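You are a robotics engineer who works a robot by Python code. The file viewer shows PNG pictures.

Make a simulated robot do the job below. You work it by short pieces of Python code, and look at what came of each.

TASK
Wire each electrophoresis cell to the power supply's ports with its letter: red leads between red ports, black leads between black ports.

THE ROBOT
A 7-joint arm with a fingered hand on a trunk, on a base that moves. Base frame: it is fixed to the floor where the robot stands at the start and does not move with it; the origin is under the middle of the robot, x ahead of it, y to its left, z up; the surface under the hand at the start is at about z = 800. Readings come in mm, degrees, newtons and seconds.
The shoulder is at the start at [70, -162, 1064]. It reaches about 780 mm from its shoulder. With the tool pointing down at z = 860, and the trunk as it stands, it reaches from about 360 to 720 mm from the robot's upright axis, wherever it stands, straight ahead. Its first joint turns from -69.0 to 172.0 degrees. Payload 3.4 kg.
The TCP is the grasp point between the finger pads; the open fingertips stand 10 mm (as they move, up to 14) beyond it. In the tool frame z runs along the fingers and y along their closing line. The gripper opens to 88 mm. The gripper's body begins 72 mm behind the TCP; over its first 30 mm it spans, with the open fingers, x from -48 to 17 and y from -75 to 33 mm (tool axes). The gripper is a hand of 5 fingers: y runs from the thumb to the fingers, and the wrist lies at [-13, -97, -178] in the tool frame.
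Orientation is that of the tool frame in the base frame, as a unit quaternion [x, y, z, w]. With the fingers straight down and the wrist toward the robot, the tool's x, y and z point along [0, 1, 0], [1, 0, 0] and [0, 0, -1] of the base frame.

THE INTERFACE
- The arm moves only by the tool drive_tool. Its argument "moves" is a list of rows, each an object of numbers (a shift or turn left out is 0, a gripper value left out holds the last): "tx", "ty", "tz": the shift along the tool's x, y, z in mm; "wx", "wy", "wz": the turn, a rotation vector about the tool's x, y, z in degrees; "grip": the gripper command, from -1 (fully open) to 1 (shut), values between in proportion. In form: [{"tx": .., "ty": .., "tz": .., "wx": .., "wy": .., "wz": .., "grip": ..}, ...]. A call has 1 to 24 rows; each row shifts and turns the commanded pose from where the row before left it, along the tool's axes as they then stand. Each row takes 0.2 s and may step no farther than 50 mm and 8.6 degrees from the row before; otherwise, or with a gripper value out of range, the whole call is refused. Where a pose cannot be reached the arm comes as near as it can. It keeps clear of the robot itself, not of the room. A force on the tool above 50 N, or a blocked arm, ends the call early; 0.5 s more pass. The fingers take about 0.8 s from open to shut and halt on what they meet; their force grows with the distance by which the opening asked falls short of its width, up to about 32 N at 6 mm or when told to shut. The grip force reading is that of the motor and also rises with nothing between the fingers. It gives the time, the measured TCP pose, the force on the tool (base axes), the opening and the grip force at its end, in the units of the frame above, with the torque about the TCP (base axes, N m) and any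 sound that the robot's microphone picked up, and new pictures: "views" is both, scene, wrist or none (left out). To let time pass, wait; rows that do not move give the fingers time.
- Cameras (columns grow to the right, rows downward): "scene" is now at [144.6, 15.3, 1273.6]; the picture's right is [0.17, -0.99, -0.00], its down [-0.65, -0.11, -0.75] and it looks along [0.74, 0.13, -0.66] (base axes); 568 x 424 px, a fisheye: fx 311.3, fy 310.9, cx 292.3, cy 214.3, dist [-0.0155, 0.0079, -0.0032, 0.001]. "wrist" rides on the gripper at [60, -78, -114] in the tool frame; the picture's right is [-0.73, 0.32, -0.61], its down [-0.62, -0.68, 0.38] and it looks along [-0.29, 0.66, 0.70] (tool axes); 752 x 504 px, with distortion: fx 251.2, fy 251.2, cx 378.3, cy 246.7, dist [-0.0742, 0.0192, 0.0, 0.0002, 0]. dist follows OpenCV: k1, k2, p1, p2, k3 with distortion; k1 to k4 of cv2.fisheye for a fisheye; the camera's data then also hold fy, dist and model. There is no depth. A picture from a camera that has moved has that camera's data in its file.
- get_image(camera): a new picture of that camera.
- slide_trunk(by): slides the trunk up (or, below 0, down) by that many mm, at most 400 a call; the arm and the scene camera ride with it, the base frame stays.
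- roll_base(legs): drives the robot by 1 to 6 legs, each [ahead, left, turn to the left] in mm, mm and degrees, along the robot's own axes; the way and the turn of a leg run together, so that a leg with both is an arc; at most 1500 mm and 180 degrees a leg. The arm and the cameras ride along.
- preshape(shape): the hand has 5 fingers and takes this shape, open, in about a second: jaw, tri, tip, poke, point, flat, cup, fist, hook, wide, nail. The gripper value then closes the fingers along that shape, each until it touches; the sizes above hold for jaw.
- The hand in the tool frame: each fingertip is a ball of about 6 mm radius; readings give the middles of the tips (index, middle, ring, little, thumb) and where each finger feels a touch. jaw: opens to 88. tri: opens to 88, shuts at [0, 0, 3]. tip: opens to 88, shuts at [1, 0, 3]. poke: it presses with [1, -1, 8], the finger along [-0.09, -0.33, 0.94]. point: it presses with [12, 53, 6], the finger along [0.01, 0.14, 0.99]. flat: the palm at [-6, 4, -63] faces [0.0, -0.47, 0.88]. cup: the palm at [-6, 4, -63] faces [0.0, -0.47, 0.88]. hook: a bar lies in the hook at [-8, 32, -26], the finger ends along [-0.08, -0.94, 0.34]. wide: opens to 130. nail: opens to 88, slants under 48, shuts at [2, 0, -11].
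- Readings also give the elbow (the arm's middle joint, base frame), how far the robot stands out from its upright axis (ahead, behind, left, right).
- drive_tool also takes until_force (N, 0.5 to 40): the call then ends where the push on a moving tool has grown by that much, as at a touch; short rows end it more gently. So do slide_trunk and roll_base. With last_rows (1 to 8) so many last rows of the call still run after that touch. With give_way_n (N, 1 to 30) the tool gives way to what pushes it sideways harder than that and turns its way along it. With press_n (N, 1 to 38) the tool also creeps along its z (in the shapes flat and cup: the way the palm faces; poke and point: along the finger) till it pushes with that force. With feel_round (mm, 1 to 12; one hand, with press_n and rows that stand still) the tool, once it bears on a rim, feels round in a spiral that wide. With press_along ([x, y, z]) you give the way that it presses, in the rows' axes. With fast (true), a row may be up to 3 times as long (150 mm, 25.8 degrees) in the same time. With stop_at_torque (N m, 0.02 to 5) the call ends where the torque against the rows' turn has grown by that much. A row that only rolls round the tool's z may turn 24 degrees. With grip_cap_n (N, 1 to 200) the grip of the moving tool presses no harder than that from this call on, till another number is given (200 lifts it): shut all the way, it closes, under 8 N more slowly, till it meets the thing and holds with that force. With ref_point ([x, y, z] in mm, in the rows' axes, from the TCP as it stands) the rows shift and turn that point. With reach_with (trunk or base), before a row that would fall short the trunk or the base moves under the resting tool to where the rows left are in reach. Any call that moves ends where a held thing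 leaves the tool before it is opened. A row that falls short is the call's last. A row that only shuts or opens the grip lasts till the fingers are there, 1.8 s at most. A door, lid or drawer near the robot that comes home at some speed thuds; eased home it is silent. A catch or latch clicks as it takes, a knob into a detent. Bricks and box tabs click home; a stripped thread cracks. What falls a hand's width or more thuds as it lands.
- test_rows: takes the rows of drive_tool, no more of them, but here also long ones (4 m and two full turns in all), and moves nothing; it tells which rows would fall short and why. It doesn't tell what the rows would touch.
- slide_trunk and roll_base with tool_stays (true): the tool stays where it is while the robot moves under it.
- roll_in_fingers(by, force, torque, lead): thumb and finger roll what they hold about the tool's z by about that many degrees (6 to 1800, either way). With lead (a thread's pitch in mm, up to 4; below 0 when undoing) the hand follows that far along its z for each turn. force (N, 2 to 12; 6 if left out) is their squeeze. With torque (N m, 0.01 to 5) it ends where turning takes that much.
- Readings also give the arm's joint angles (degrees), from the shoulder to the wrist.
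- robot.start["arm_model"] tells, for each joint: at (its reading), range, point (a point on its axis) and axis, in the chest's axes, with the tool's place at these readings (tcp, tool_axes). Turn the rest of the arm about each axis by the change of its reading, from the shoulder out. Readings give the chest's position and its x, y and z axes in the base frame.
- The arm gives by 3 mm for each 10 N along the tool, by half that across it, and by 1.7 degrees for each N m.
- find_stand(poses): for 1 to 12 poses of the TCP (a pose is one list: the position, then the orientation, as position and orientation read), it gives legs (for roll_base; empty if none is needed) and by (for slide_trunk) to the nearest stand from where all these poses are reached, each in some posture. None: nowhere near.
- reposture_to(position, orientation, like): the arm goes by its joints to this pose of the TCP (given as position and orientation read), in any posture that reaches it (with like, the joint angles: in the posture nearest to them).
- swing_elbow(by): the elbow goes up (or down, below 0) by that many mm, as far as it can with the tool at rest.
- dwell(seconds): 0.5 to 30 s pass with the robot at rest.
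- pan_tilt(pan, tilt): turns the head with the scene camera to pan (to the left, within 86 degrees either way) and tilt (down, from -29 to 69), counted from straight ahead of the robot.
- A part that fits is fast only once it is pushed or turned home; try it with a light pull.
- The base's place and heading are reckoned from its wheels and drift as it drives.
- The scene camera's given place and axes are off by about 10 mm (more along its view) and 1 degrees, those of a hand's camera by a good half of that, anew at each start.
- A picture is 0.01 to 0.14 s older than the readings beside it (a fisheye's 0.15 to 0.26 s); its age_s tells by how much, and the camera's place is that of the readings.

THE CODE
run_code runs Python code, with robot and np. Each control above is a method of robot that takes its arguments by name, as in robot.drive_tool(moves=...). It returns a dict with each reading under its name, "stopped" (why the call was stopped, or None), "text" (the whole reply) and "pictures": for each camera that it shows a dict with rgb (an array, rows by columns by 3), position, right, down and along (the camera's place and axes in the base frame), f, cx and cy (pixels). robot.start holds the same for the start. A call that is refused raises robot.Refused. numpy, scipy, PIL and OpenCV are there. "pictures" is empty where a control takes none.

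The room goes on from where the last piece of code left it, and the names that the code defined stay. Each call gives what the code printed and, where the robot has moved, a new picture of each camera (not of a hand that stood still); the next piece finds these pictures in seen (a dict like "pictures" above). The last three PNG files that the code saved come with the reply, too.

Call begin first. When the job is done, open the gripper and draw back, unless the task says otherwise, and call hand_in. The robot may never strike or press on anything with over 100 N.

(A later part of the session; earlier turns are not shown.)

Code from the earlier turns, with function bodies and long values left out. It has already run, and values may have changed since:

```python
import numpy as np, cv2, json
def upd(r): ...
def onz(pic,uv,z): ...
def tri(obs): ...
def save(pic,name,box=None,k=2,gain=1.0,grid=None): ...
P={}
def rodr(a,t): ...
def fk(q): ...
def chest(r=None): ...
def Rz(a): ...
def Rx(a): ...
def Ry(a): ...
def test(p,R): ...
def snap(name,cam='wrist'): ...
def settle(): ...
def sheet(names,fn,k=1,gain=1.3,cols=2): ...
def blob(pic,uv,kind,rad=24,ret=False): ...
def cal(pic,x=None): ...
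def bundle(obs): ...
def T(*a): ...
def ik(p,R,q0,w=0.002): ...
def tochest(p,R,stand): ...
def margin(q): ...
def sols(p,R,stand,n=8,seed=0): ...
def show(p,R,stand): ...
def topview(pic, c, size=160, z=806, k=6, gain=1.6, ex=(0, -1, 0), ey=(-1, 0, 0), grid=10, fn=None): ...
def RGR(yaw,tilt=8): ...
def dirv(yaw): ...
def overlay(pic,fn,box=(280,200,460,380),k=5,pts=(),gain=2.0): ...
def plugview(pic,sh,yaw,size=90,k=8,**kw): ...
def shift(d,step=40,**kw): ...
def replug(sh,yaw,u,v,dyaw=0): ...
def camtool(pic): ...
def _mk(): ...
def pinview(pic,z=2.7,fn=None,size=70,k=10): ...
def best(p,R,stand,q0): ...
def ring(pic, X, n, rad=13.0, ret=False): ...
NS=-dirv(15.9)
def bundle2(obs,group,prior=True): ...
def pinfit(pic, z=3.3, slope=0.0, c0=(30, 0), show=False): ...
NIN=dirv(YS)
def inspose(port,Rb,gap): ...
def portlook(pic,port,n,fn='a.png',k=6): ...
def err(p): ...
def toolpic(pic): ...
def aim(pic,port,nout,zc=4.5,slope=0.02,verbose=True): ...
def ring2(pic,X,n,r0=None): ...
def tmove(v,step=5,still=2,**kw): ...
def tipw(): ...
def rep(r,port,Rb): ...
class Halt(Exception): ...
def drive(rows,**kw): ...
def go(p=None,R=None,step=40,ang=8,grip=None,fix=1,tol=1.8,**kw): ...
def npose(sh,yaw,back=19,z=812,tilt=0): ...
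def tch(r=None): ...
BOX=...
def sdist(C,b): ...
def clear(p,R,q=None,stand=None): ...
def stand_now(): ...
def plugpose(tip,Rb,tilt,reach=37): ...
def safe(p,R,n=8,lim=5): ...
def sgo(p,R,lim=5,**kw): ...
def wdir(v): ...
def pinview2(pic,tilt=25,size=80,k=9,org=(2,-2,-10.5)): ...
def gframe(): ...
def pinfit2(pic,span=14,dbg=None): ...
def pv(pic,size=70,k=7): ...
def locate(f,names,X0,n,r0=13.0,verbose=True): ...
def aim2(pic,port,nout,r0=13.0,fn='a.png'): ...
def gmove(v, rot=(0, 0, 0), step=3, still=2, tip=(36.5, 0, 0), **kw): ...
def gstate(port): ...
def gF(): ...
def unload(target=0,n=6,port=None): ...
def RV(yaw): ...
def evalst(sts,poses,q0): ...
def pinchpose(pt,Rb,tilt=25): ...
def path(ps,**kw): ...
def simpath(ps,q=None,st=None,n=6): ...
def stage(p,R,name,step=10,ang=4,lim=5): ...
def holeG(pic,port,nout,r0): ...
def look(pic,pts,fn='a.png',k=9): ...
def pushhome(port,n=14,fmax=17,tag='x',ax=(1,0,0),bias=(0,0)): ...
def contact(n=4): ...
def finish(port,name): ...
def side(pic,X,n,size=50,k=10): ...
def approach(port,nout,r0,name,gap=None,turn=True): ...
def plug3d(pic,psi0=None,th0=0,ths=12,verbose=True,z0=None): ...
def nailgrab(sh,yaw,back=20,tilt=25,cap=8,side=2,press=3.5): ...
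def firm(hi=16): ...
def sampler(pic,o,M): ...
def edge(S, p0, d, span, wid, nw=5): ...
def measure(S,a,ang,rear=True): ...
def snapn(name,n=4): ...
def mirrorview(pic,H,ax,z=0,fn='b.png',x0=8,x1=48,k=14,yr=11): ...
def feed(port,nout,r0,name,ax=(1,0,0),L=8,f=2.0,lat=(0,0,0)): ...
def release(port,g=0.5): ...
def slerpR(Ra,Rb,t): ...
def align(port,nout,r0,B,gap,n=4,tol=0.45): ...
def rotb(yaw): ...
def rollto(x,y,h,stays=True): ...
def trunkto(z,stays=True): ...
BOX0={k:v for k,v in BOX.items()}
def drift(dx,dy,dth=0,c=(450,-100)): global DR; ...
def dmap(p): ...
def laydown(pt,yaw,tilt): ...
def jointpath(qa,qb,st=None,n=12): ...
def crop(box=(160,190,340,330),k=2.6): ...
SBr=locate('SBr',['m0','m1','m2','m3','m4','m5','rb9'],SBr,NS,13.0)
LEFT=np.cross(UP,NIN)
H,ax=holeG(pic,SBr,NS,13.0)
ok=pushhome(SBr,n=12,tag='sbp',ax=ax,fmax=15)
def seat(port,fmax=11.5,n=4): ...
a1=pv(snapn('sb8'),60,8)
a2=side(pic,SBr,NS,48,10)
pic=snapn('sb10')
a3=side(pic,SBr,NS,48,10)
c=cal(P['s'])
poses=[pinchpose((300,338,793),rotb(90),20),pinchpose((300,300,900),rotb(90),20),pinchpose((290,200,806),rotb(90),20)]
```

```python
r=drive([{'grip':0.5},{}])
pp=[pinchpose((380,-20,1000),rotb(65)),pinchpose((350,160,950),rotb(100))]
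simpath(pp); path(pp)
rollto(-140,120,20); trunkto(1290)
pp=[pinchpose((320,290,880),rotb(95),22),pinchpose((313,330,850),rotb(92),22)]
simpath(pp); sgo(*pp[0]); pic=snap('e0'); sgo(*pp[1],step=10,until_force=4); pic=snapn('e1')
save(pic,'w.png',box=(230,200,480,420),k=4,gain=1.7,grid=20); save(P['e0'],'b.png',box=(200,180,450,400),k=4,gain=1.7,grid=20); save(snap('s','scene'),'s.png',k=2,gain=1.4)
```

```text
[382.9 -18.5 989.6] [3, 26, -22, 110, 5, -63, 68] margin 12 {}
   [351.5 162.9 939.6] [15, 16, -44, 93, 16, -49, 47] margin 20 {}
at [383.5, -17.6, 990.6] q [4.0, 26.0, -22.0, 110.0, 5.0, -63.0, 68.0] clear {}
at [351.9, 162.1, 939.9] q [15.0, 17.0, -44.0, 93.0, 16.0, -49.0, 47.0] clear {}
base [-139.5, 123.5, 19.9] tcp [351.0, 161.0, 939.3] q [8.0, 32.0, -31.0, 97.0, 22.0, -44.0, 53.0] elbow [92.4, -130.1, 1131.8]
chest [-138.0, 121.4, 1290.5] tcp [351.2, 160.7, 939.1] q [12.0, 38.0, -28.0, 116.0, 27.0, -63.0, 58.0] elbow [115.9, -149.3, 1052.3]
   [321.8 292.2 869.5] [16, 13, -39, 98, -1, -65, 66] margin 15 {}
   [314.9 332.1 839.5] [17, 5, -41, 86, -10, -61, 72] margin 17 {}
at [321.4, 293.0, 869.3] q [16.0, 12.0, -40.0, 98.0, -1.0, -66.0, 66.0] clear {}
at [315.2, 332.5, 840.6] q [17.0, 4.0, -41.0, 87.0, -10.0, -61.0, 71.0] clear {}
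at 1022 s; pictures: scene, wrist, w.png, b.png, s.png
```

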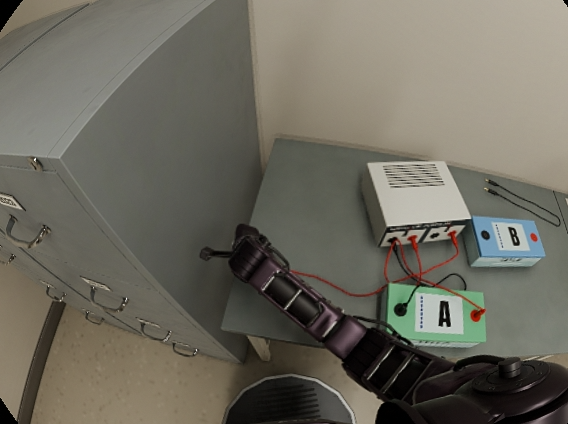

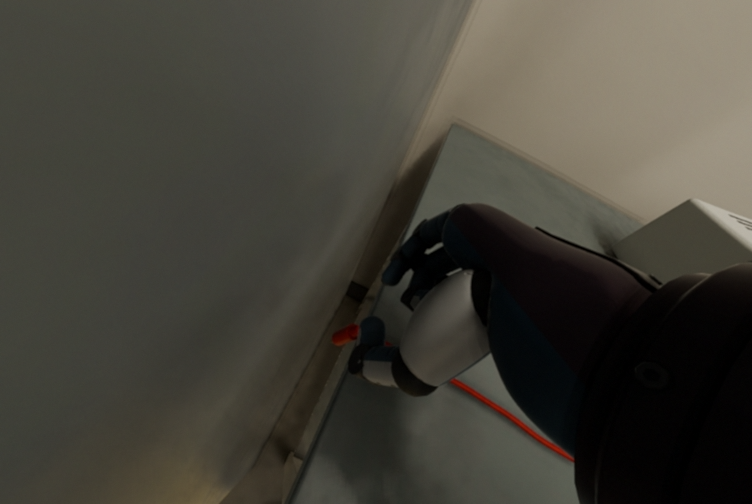

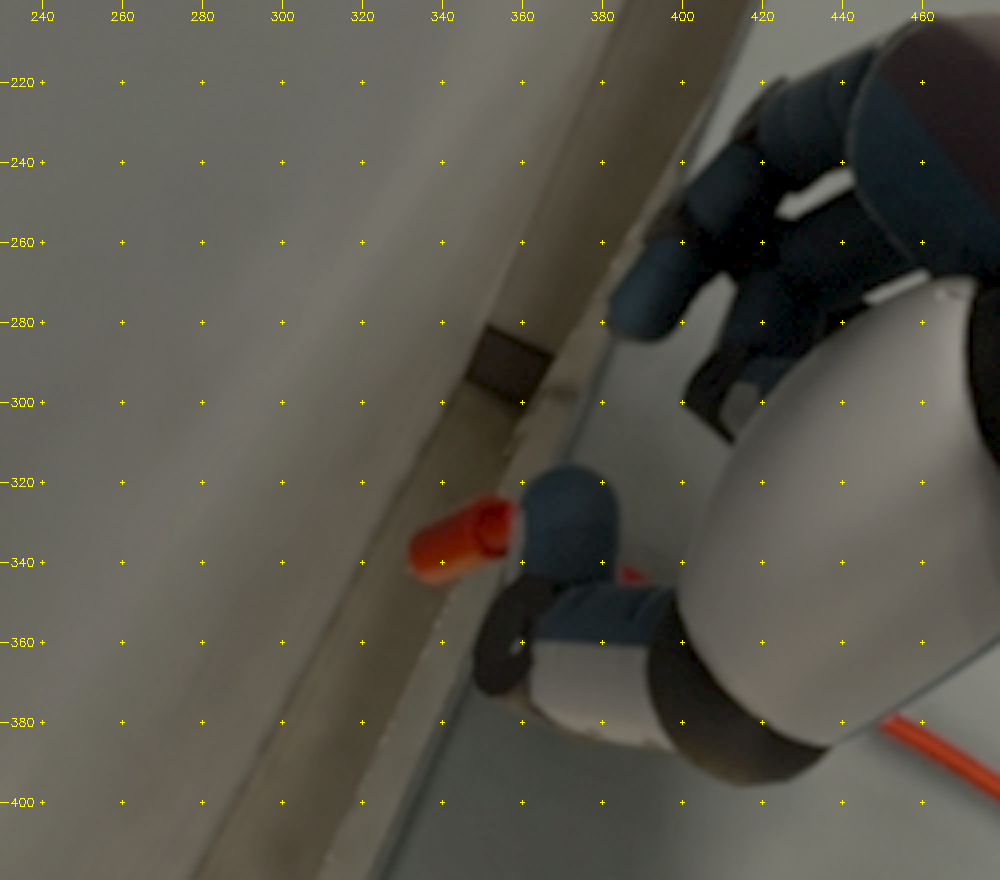

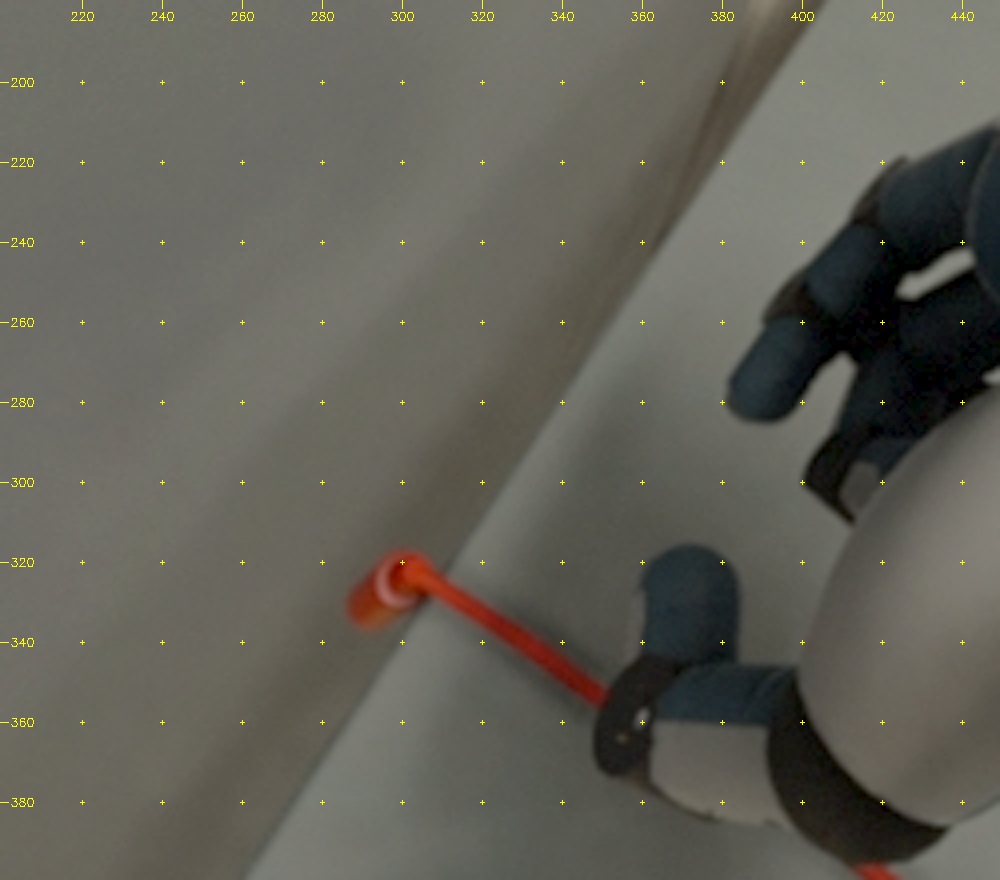

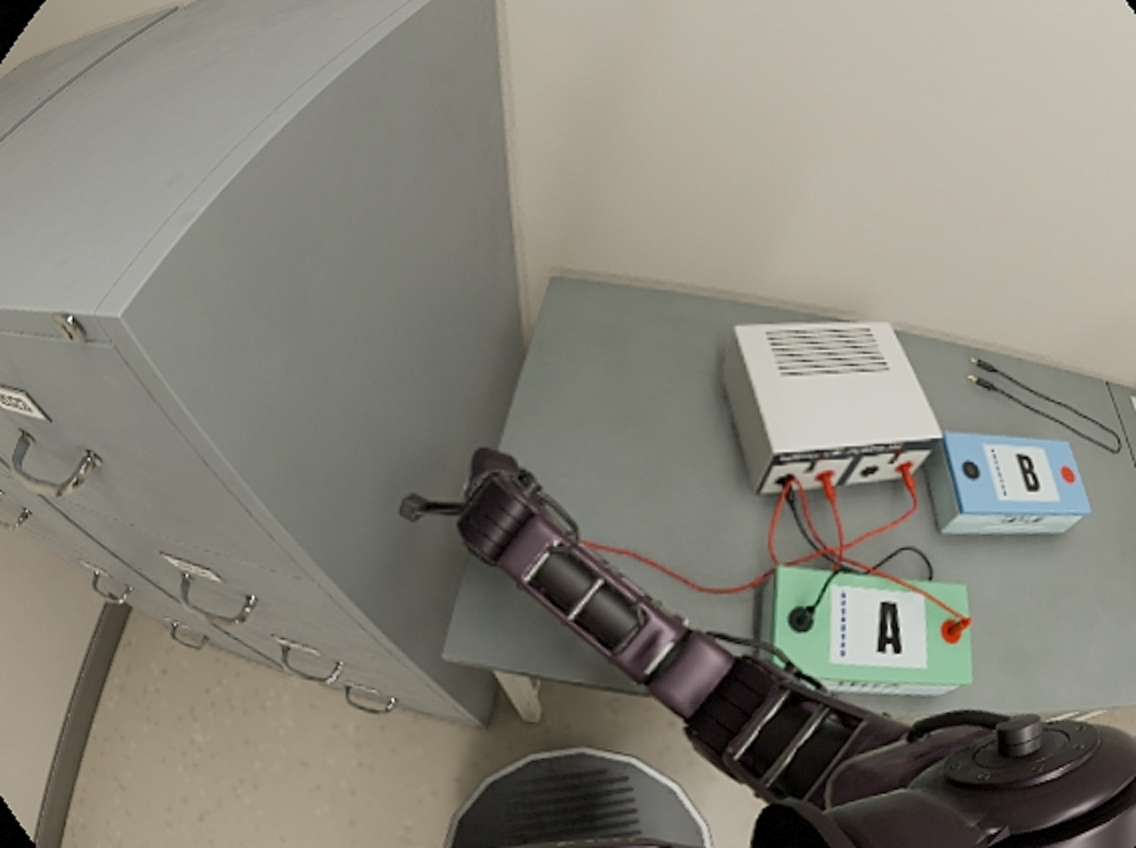

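```python
c0,c1=cal(P['e0']),cal(P['e1'])
rear=tri([(c0,(299.5,324.5)),(c1,(352.5,331))]); front=tri([(c0,(291.5,331)),(c1,(337.5,339))]); print('rear',rear,'front',front)
print('edge',onz(c0,(313,315),800.5),onz(c0,(262,398),800.5),onz(c1,(372,313),800.5),onz(c1,(323,417),800.5))
print('cord',onz(c0,(312,328),803),onz(c0,(345,351),803),onz(c1,(460,385),803))
print('cab floor',onz(c1,(346,294),0),onz(c1,(280,415),0))
print(c1['position'])
sgo(*pinchpose((345,325,850),rotb(92),22),step=10); pic=snapn('e2'); save(pic,'w.png',box=(230,240,480,460),k=4,gain=1.7,grid=20)
sgo(*pinchpose((280,325,840),rotb(92),22),step=10); pic=snapn('e3'); save(pic,'b.png',box=(260,200,510,420),k=4,gain=1.7,grid=20)
```

```text
rear (array([313.1, 333.9, 797.6]), [1.3, 1.3]) front (array([312.7, 340.7, 770.8]), [1.0, 1.0])
edge [322.9 328.3 800.5] [257.4 325.4 800.5] [332.4 327.1 800.5] [259.8 328.9 800.5]
cord [312.7 322.9 803. ] [310.3 292.1 803. ] [311.7 250.9 803. ]
cab floor [761.6 385.1  -0. ] [276.9 386.9   0. ]
[245.9 343.5 971.5]
at [347.4, 326.4, 840.8] q [20.0, 5.0, -39.0, 82.0, -6.0, -58.0, 69.0] clear {}
at [282.1, 327.5, 829.7] q [12.0, 5.0, -42.0, 91.0, -14.0, -62.0, 73.0] clear {}
at 1027 s; pictures: scene, wrist, w.png, b.png
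```

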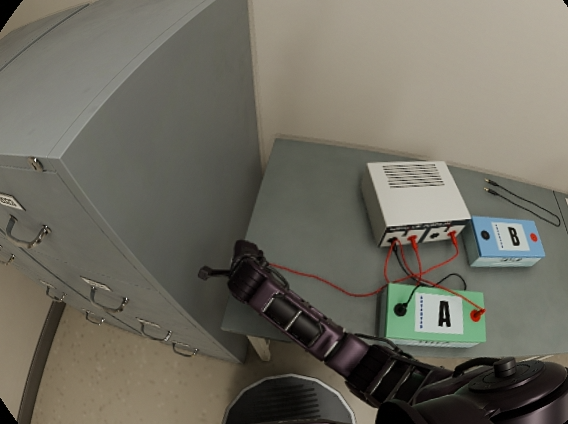

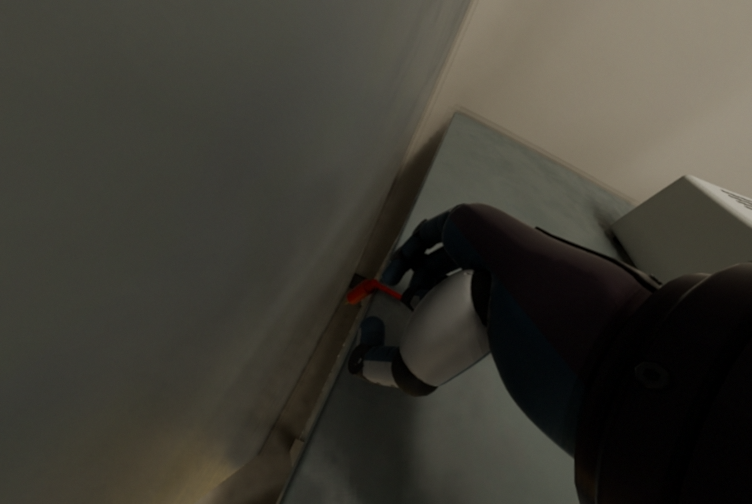

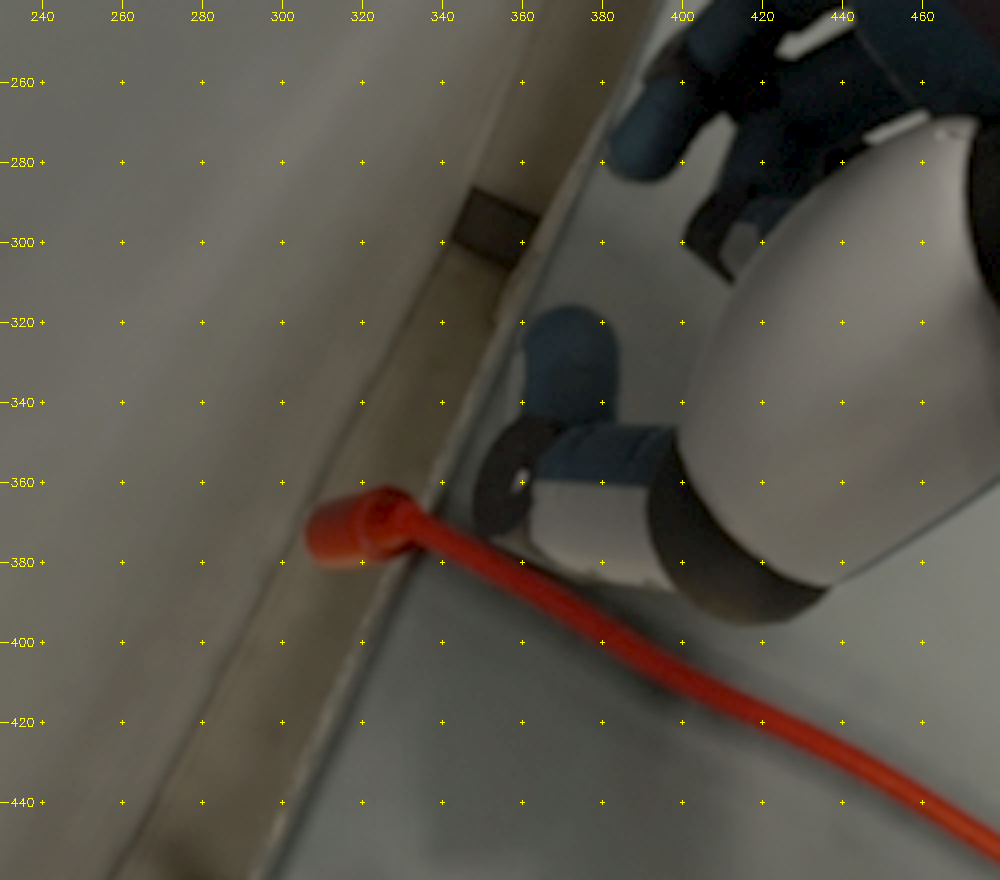

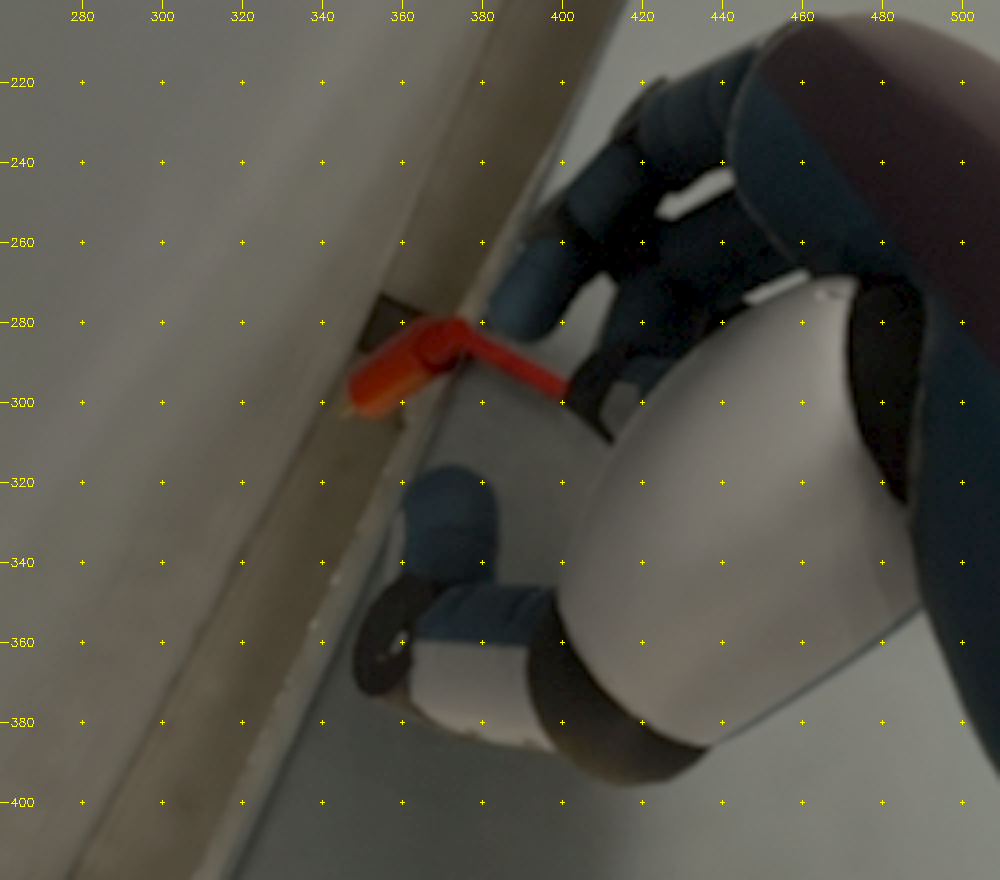

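```python
c2,c3=cal(P['e2']),cal(P['e3'])
rear=tri([(c0,(299.5,324.5)),(c1,(352.5,331)),(c2,(325,370.5)),(c3,(368.5,286.5))]); front=tri([(c0,(291.5,331)),(c1,(337.5,339)),(c2,(312.5,374.5)),(c3,(351,298.5))]); print('rear',rear,'front',front)
print('edge',onz(c2,(340,368),800.5),onz(c3,(378,291),800.5))
BOX['cab']=((450,886),0,(340,500),1330)
sgo(*pinchpose((313,325,865),rotb(90),22),step=10)
r=upd(robot.preshape(shape='tip')); r=drive([{'grip':0.45},{},{}]); print(r['fingertips'],r['width'],r['position'])
pic=snapn('e4'); save(pic,'w.png',box=(260,200,510,420),k=4,gain=1.7,grid=20)
```

```text
rear (array([313.3, 334. , 796.9]), [1.3, 1.4, 1.1, 1.0]) front (array([313.4, 341.2, 767.3]), [0.8, 1.4, 0.4, 0.4])
edge [317.8 327.4 800.5] [311.2 325.4 800.5]
at [315.1, 325.6, 855.4] q [16.0, 4.0, -40.0, 91.0, -10.0, -65.0, 71.0] clear {'cab': (28, 22)}
[[0.8, 18.7, 2.8], [-6.9, -3.3, -40.8], [-21.1, -6.0, -45.6], [-29.8, -6.6, -51.2], [0.2, -18.7, 2.6]] 27.3 [315.0, 325.7, 855.3]
at 1031 s; pictures: scene, wrist, w.png
```

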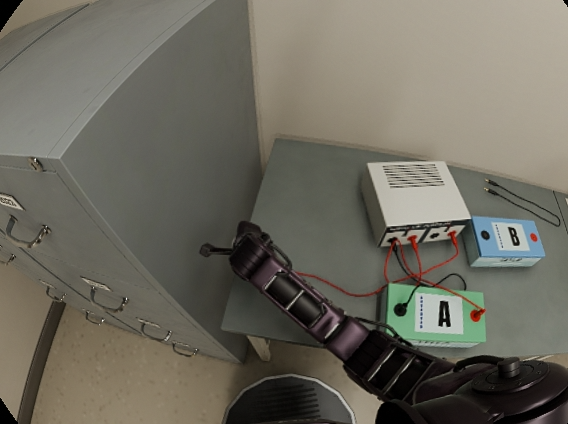

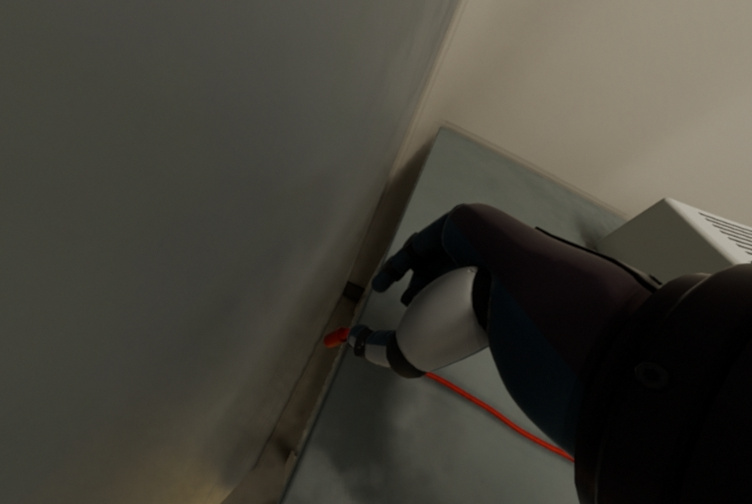

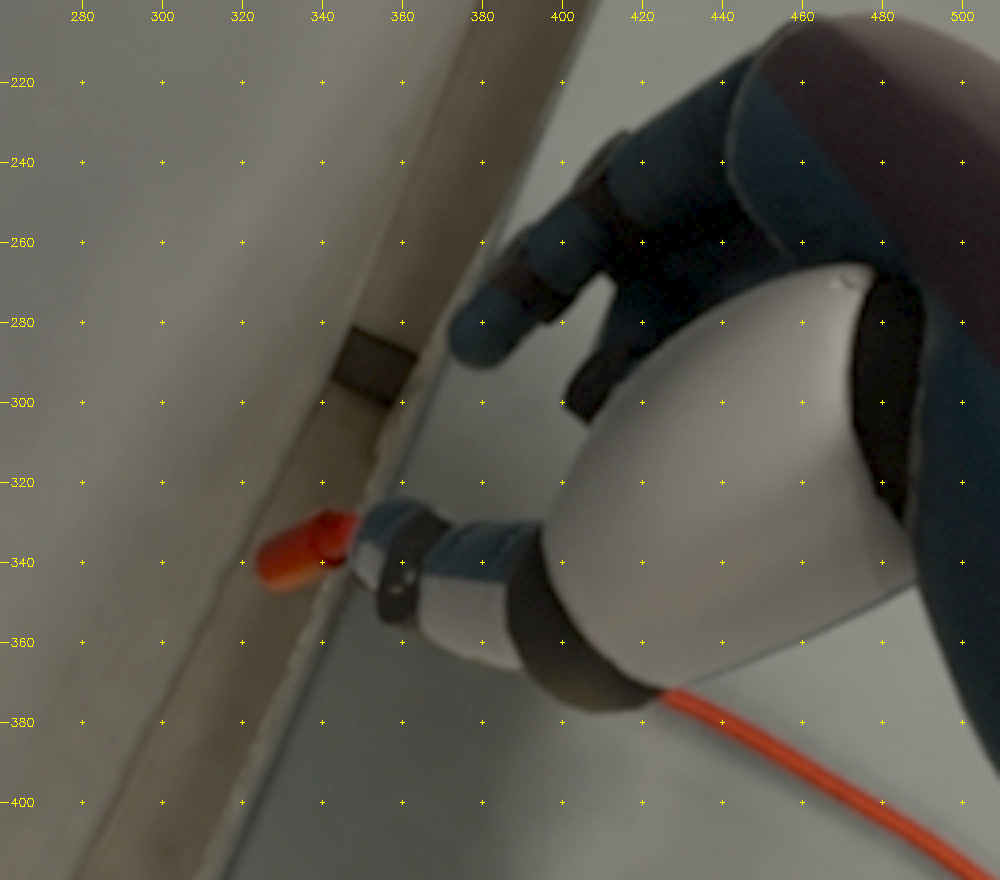

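```python
def tippose(pt,Rb,tilt):
    R=Rb@Ry(tilt); return np.array(pt,float)-R@np.array([1,0,3.]),R
print(clear(*tippose((313.4,338,790),rotb(90),17)))
r=sgo(*tippose((313.4,338,822),rotb(90),17),step=6,until_force=3,lim=3); tch(); pic=snap('e5')
a1=overlay(pic,None,box=(300,240,440,380),k=4,pts=[rear[0],front[0]])
r=sgo(*tippose((313.4,338,790),rotb(90),17),step=3,until_force=2,lim=3,tol=1.2); tch(); pic=snap('e6')
save(np.hstack([a1,overlay(pic,None,box=(300,240,440,380),k=4,pts=[rear[0],front[0]])]),'a.png',k=1)
```

```text
{'table': (-1, 13), 'cab': (8, 22)}
at [313.3, 336.4, 823.4] q [17.0, 0.0, -42.0, 81.0, -15.0, -64.0, 72.0] clear {'cab': (8, 22)}
  z 823.4 w 27.3 gf 0.0 F [0.1, 0.21, -0.09] idx [0.8, 18.7, 2.8] None th [0.2, -18.7, 2.6] None others 
at [313.4, 336.1, 793.7] q [18.0, -0.0, -43.0, 73.0, -18.0, -57.0, 76.0] clear {'cab': (8, 22)}
  z 793.7 w 27.3 gf 0.0 F [-0.04, 0.02, -0.28] idx [0.8, 18.7, 2.8] None th [0.2, -18.7, 2.6] None others
at 1036 s; pictures: scene, wrist, a.png
```

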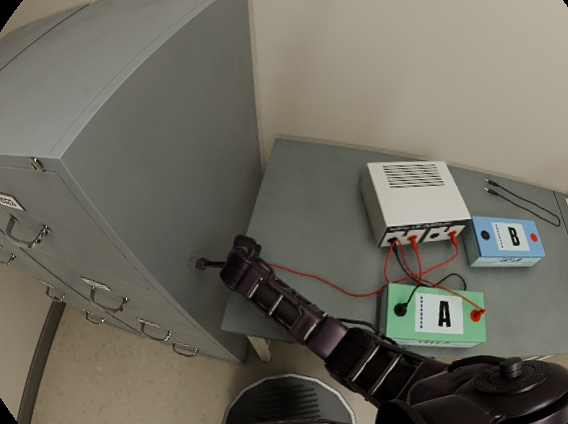

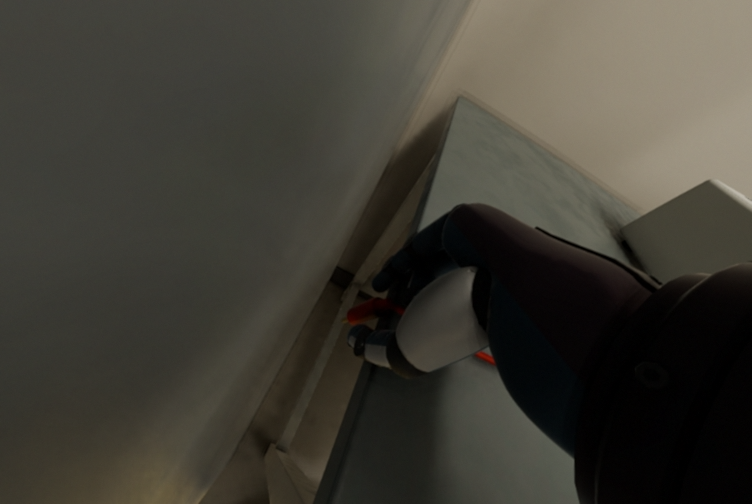

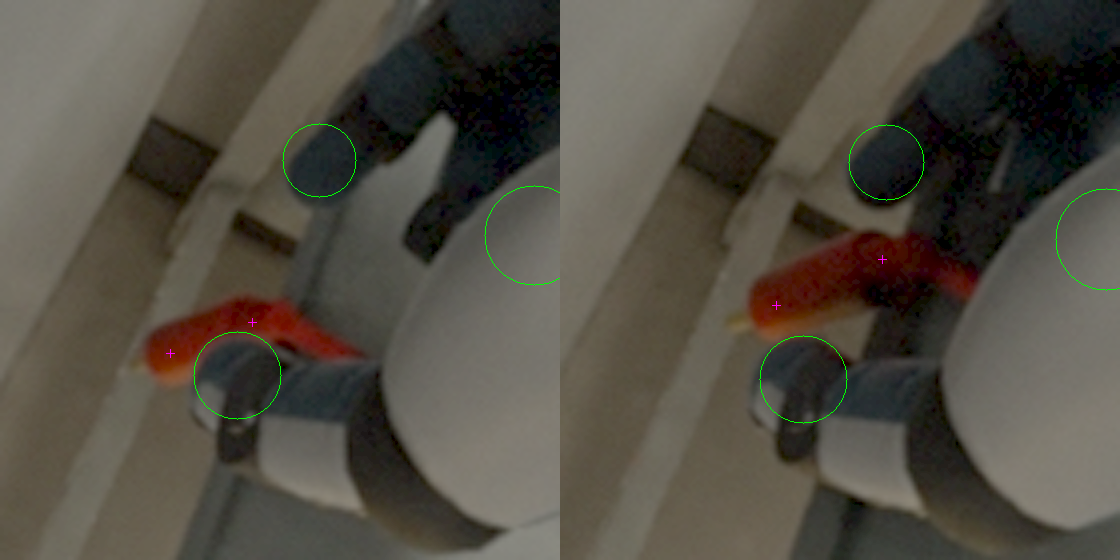

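```python
r=shift([0,-1.2,-2.5],step=1,until_force=1.5); r=settle(); tch()
r=drive([{'grip':1},{},{},{},{},{}],grip_cap_n=5); tch(); a1=overlay(snap('e7'),None,box=(300,240,440,380),k=4)
r=shift([0,1,8],step=2,until_force=2); r=settle(); tch()
save(np.hstack([a1,overlay(snap('e8'),None,box=(300,240,440,380),k=4)]),'a.png',k=1)
```

```text
[stop] stopped in row 3: the force on the tool changed by as much as was asked; the commanded pose now lies on the row's line, as far along as the tool got
  z 789.8 w 19.2 gf 0.7 F [-0.01, 1.39, 0.91] idx [-0.7, 16.4, 3.4] [-4.4, 24.4, -16.0] th [1.0, -16.4, 2.7] [-4.9, -24.3, -11.0] others 
t 1038.8 pos [312.8, 337.2, 790.3] q [0.702, 0.697, 0.104, -0.101] F [-0.3, 1.1, 0.1] T [-0.03, -0.03, 0.01] w 15.1 gf 3.1 stop stopped in row 3: the held thing left the tool; the commanded pose is now the measured one
Traceback (most recent call last):
  File "code176", line 2, in <module>
    r=drive([{'grip':1},{},{},{},{},{}],grip_cap_n=5); tch(); a1=overlay(snap('e7'),None,box=(300,240,440,380),k=4)
  File "code35", line 10, in drive
    brief(r); raise Halt(r['stopped'])
              ^^^^^^^^^^^^^^^^^^^^^^^^
Halt: stopped in row 3: the held thing left the tool; the commanded pose is now the measured one
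at 1039 s; pictures: scene, wrist
```

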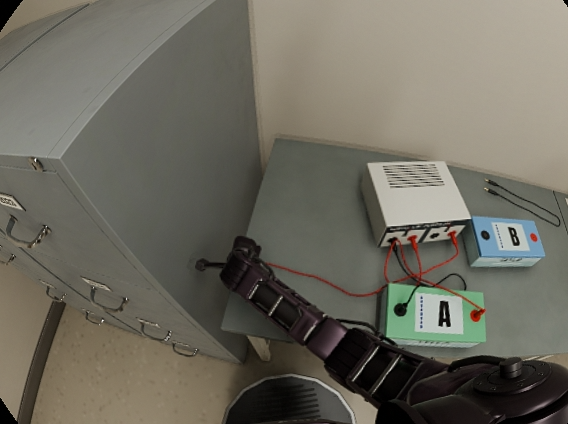

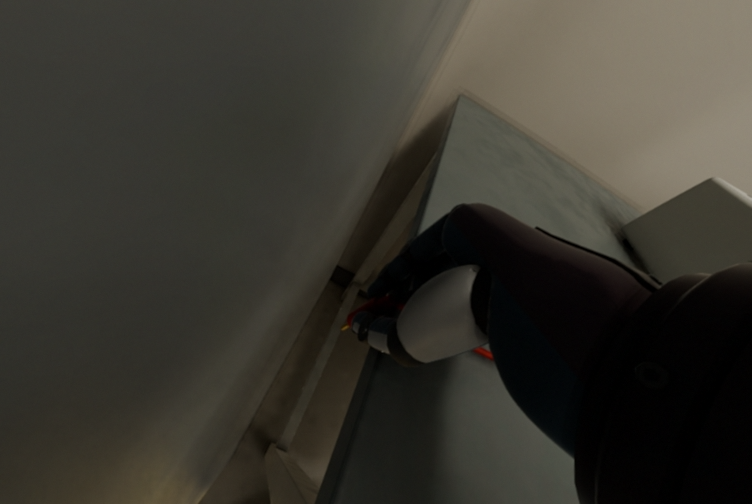

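```python
tch(); a0=overlay(snapn('e7'),None,box=(300,240,440,380),k=3.5,gain=2.3)
r=shift([0,0.3,2],step=1); r=settle(); tch()
r=upd(robot.drive_tool(moves=[{'grip':1},{},{},{},{},{}],grip_cap_n=5,views='none')); print(r['stopped']); tch()
a1=overlay(snapn('e8'),None,box=(300,240,440,380),k=3.5,gain=2.3); save(np.hstack([a0,a1]),'a.png',k=1)
```

```text
z 790.3 w 15.1 gf 3.1 F [-0.09, 0.93, 0.59] idx [1.2, 10.5, 2.2] [-1.2, 6.4, 2.4] th [1.3, -11.4, 2.3] [-1.1, -4.8, 1.7] others 
  z 792.3 w 12.8 gf 2.9 F [-0.24, 0.14, -0.15] idx [1.3, 10.3, 2.5] [-1.2, 5.8, 2.0] th [0.7, -10.5, 2.6] [-1.5, -5.0, 1.5] others 
None
  z 792.3 w 12.8 gf 3.8 F [-0.03, 0.12, -0.04] idx [1.3, 10.3, 2.5] [-0.5, 5.6, 2.2] th [0.7, -10.5, 2.6] [-1.4, -5.2, 1.5] others
at 1042 s; pictures: scene, wrist, a.png
```

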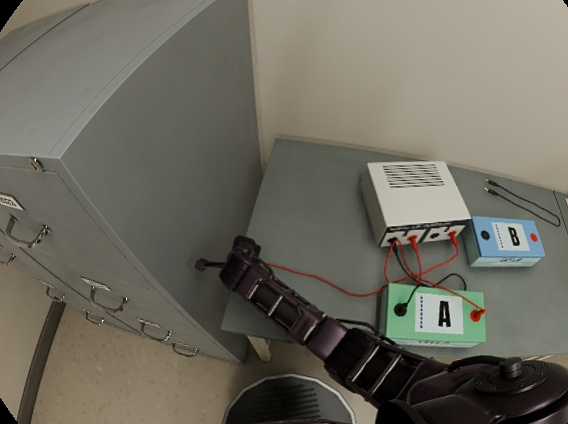

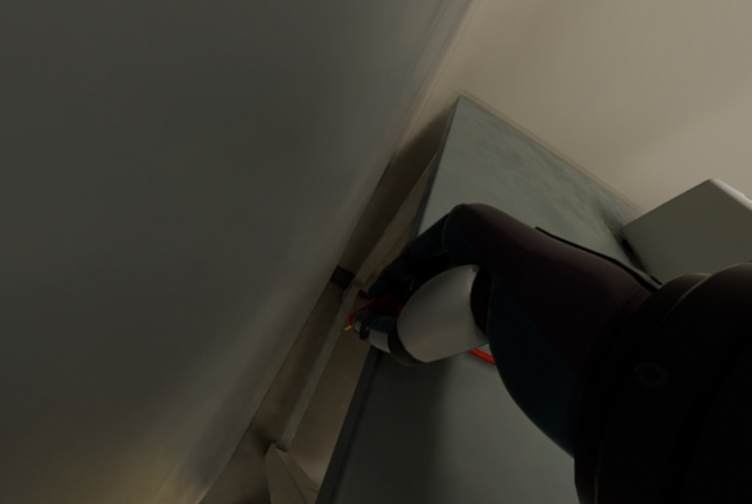

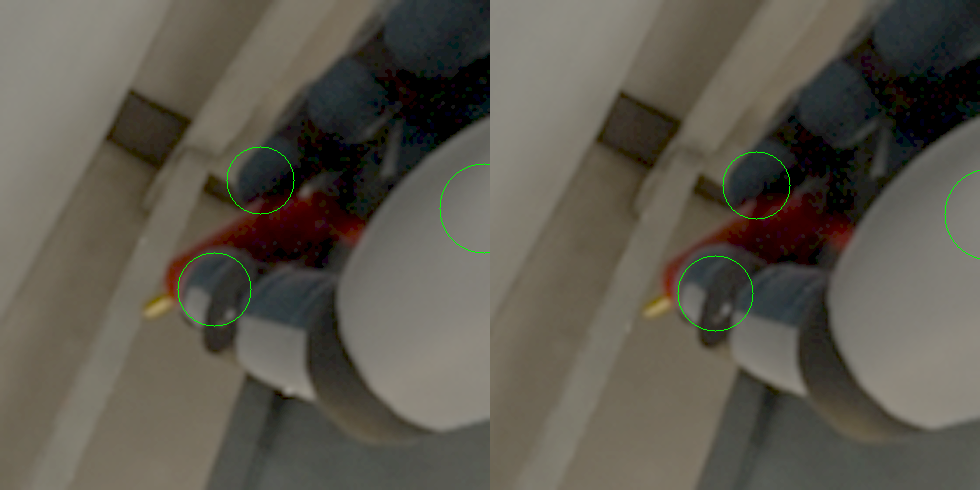

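```python
r=shift([0,0,20],step=3); r=settle(); tch()
r=shift([0,-3,38],step=5); r=settle(); tch(); a0=overlay(snapn('e9'),None,box=(300,240,440,380),k=3.5,gain=2.0)
if r['width']>7:
    r=shift([0,-70,0],step=7); r=settle(); tch()
a1=overlay(snapn('e10'),None,box=(300,240,440,380),k=3.5,gain=2.0); save(np.hstack([a0,a1]),'a.png',k=1); save(snap('s','scene'),'s.png',box=(170,170,450,370),k=4,gain=1.4)
```

```text
z 811.3 w 11.9 gf 2.5 F [-0.09, -0.04, -0.23] idx [1.3, 10.3, 2.5] [-0.3, 5.7, 2.1] th [0.8, -10.2, 2.2] [-1.3, -5.0, 2.2] others 
  z 850.3 w 12.5 gf 2.8 F [-0.29, 0.06, -0.18] idx [1.3, 10.3, 2.5] [-0.8, 5.5, 2.3] th [0.1, -9.6, 2.1] [-1.3, -5.3, 2.3] others 
  z 850.2 w 11.8 gf 3.0 F [0.11, 0.17, -0.22] idx [1.3, 10.3, 2.5] [-1.6, 7.0, 1.9] th [1.1, -10.2, 2.1] [-1.3, -5.7, 1.9] others
at 1050 s; pictures: scene, wrist, a.png, s.png
```

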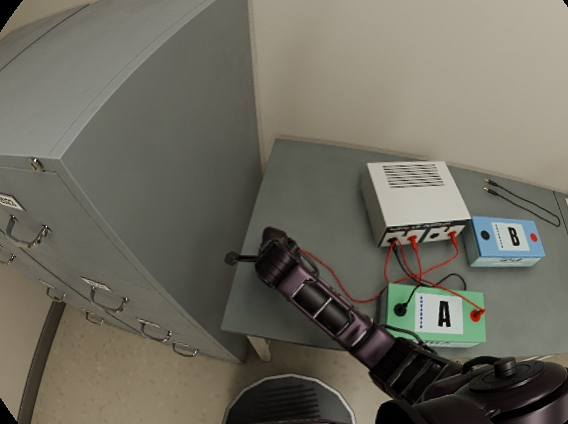

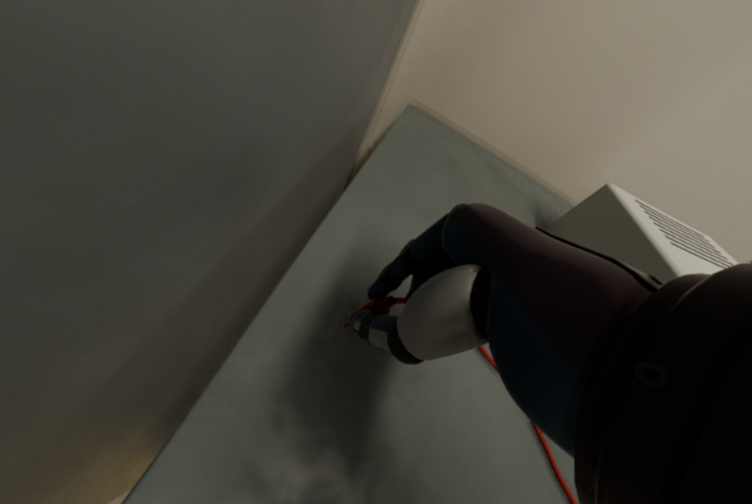

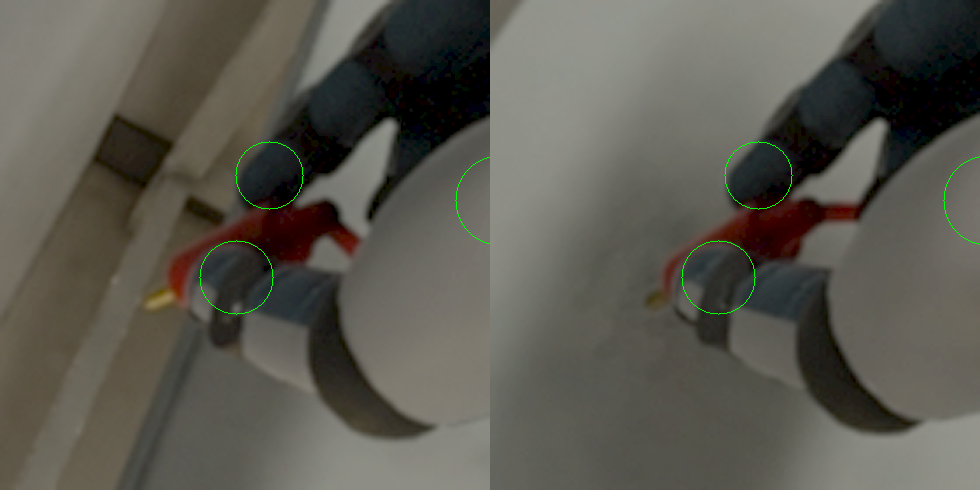

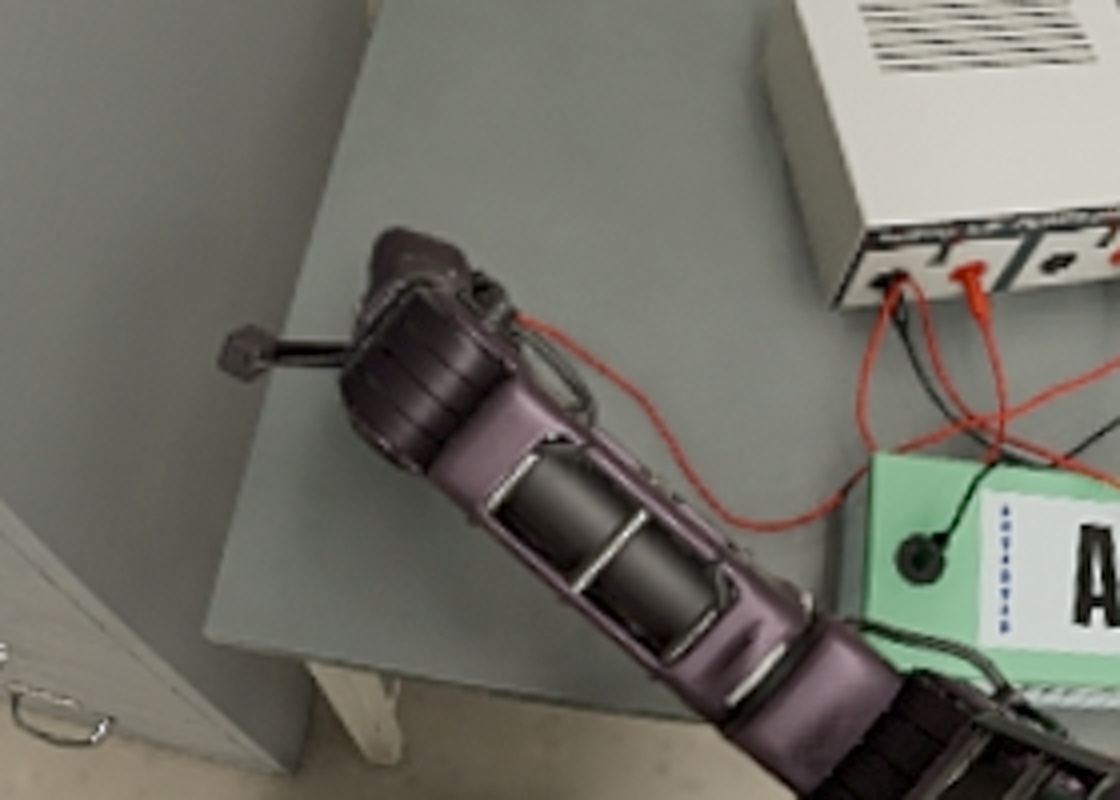

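```python
r=go(*tippose((300,215,846),rotb(105),25),step=7,ang=3,fix=0); tch()
d=dirv(105); tipp=np.array([300,215,802.5])+14*d
for a in (62,50,38,26,14,7):
    pt=tipp-39*np.cos(np.radians(a))*d+[0,0,39*np.sin(np.radians(a))+1]
    r=go(*tippose(pt,rotb(105),25),step=3,fix=0,until_force=2.5); tch()
    if r['stopped'] or r['width']<6: break
save(overlay(snapn('e11'),None,box=(290,230,450,390),k=5,gain=2.0),'a.png',k=1)
```

```text
z 848.8 w 11.8 gf 3.2 F [0.1, 0.06, 0.07] idx [1.3, 10.3, 2.5] [-0.2, 6.1, 2.1] th [1.1, -10.2, 2.1] [-0.8, -5.3, 2.2] others 
  z 839.2 w 12.0 gf 3.1 F [-0.31, -0.52, 1.35] idx [1.3, 10.3, 2.5] [-1.9, 6.7, 2.0] th [1.1, -10.2, 2.1] [-0.7, -5.3, 2.4] others 
t 1054.7 pos [301.3, 208.4, 838.2] q [0.594, 0.774, 0.132, -0.174] F [-0.1, -0.3, -0.3] T [0.02, -0.02, 0.01] w 4.1 gf 0.0 stop stopped in row 3: the held thing left the tool; the commanded pose is now the measured one
Traceback (most recent call last):
  File "code179", line 5, in <module>
    r=go(*tippose(pt,rotb(105),25),step=3,fix=0,until_force=2.5); tch()
  File "code35", line 14, in go
    r=drive(mkrows(p0,R0,p,R,step,ang,grip)+[{},{}],**kw)
  File "code35", line 10, in drive
    brief(r); raise Halt(r['stopped'])
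              ^^^^^^^^^^^^^^^^^^^^^^^^
Halt: stopped in row 3: the held thing left the tool; the commanded pose is now the measured one
at 1055 s; pictures: scene, wrist
```

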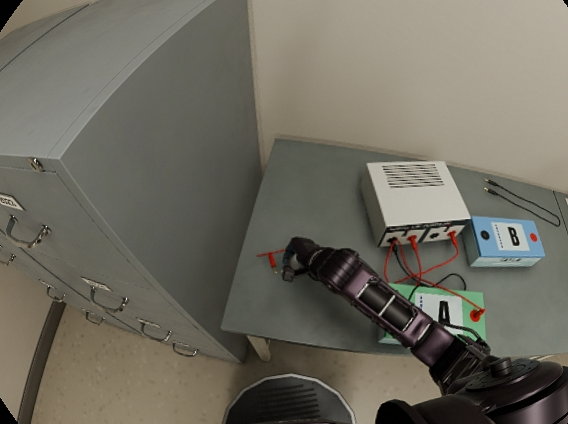

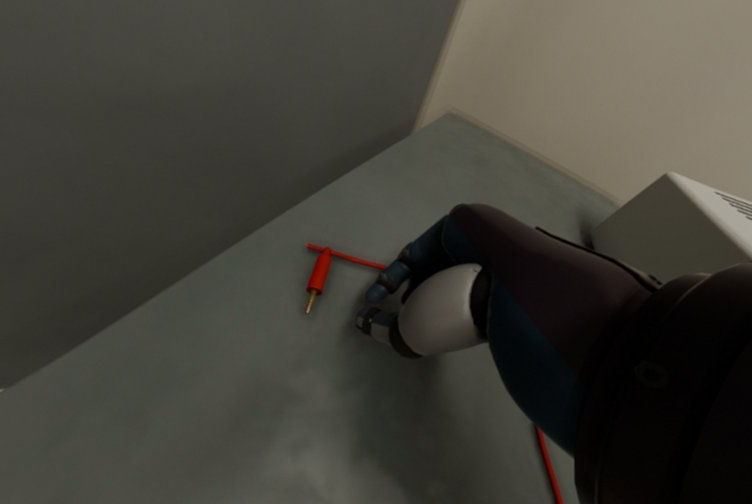

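```python
pic=snapn('e12'); c=cal(pic); tip=onz(c,(307.5,313),806); tail=onz(c,(327,249),806)
yaw=np.degrees(np.arctan2(*(tip-tail)[[1,0]]))%360; sh=tip-17*dirv(yaw); print(sh,yaw)
plugview(pic,sh,yaw,size=120,k=6,fn='a.png')
r=shift([0,0,60],step=10); r=upd(robot.preshape(shape='nail')); r=drive([{'grip':0.5},{},{}]); tch()
simpath([npose(sh,yaw-30,21,900,25),npose(sh,yaw,21,870,25),npose(sh,yaw,21,806,25)])
```

```text
[299.1 249.1 806. ] 207.7031472084964
  z 898.6 w 21.2 gf 0.0 F [-0.02, -0.21, -0.09] idx [1.7, 16.6, -9.5] None th [1.9, -16.4, -11.0] None others 
   [317.3 248.4 889.2] [41, 23, -48, 66, 86, -73, -40] margin 8 {}
   [315.2 257.6 859.2] [65, 1, -124, 16, 157, -80, -90] margin -2 {}
   [315.2 257.6 795.2] [59, -1, -130, 12, 163, -75, -95] margin -29 {'table': (1, 13)}
at 1060 s; pictures: scene, wrist, a.png
```

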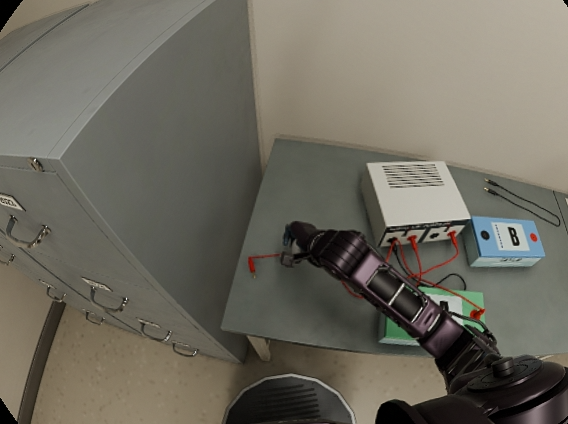

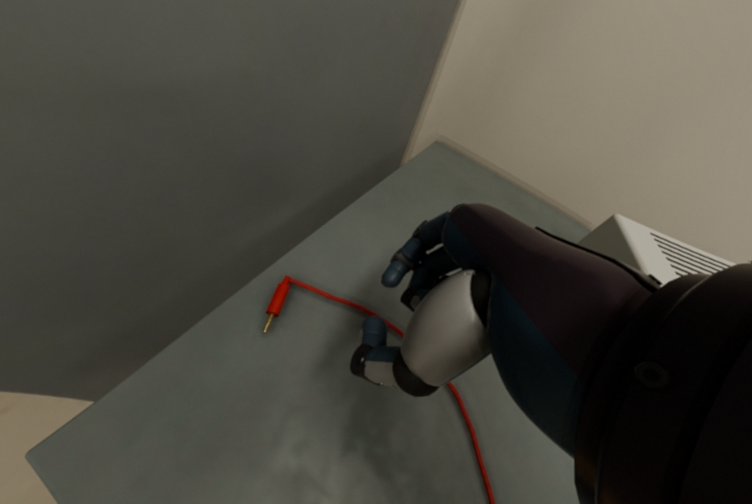

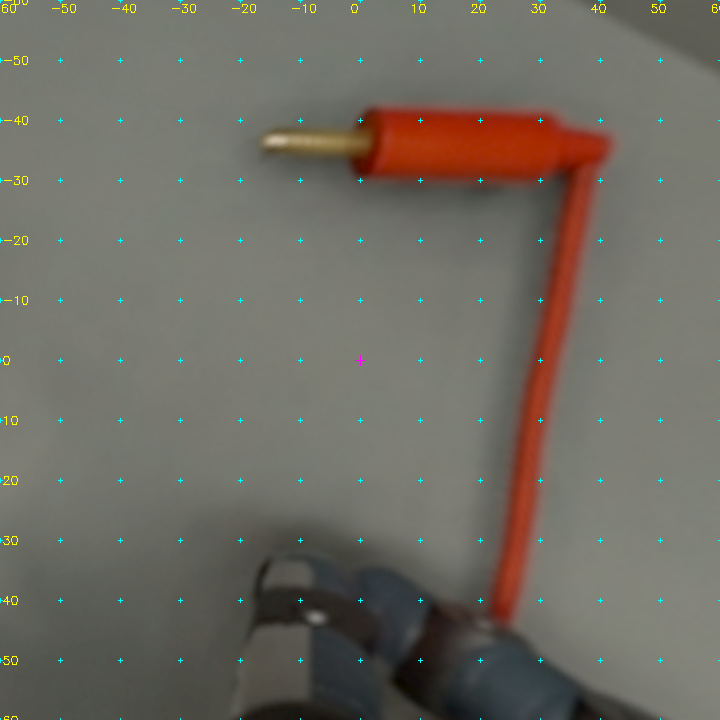

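```python
sh,yaw=replug(sh,yaw,0.5,-36.3,0); print(sh,yaw)
r=upd(robot.dwell(seconds=1.5)); pic=snapn('e13'); plugview(pic,sh,yaw,fn='a.png')
poses=[npose(sh,yaw,21,806,25),npose(sh,yaw,21,900,25),npose(sh,yaw-10,21,806,10)]
evalst([(-140,120,20,1200),(-80,110,35,1200),(-70,115,50,1160),(-70,115,50,1250),(-70,115,65,1200)],poses,np.array([50,30,-80,70,120,-45,-60.]))
```

```text
[282.7 281.5 806. ] 207.7031472084964
(-140, 120, 20, 1200)
     (7, [69, 4, -113, 30, 146, -74, -80], {})
     (11, [82, 14, -112, 56, 145, -70, -67], {})
     (32, [65, 23, -95, 68, 113, -49, -56], {})
(-80, 110, 35, 1200)
     (27, [64, 36, -99, 75, 125, -54, -57], {})
     (25, [77, 42, -101, 90, 127, -56, -46], {})
     (43, [59, 45, -93, 95, 95, -38, -33], {})
(-70, 115, 50, 1160)
     (30, [58, 61, -89, 96, 120, -51, -48], {})
     (28, [81, 67, -102, 107, 125, -53, -40], {})
     (31, [40, 68, -70, 113, 87, -40, -23], {})
(-70, 115, 50, 1250)
     (32, [46, 52, -86, 80, 122, -49, -61], {})
     (30, [58, 62, -89, 97, 120, -51, -47], {})
     (46, [36, 60, -77, 98, 91, -30, -36], {})
(-70, 115, 65, 1200)
     (37, [28, 75, -69, 96, 127, -43, -60], {})
     (34, [49, 86, -79, 110, 127, -47, -49], {})
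     (32, [25, 83, -72, 112, 98, -17, -33], {})
at 1062 s; pictures: scene, wrist, a.png
```

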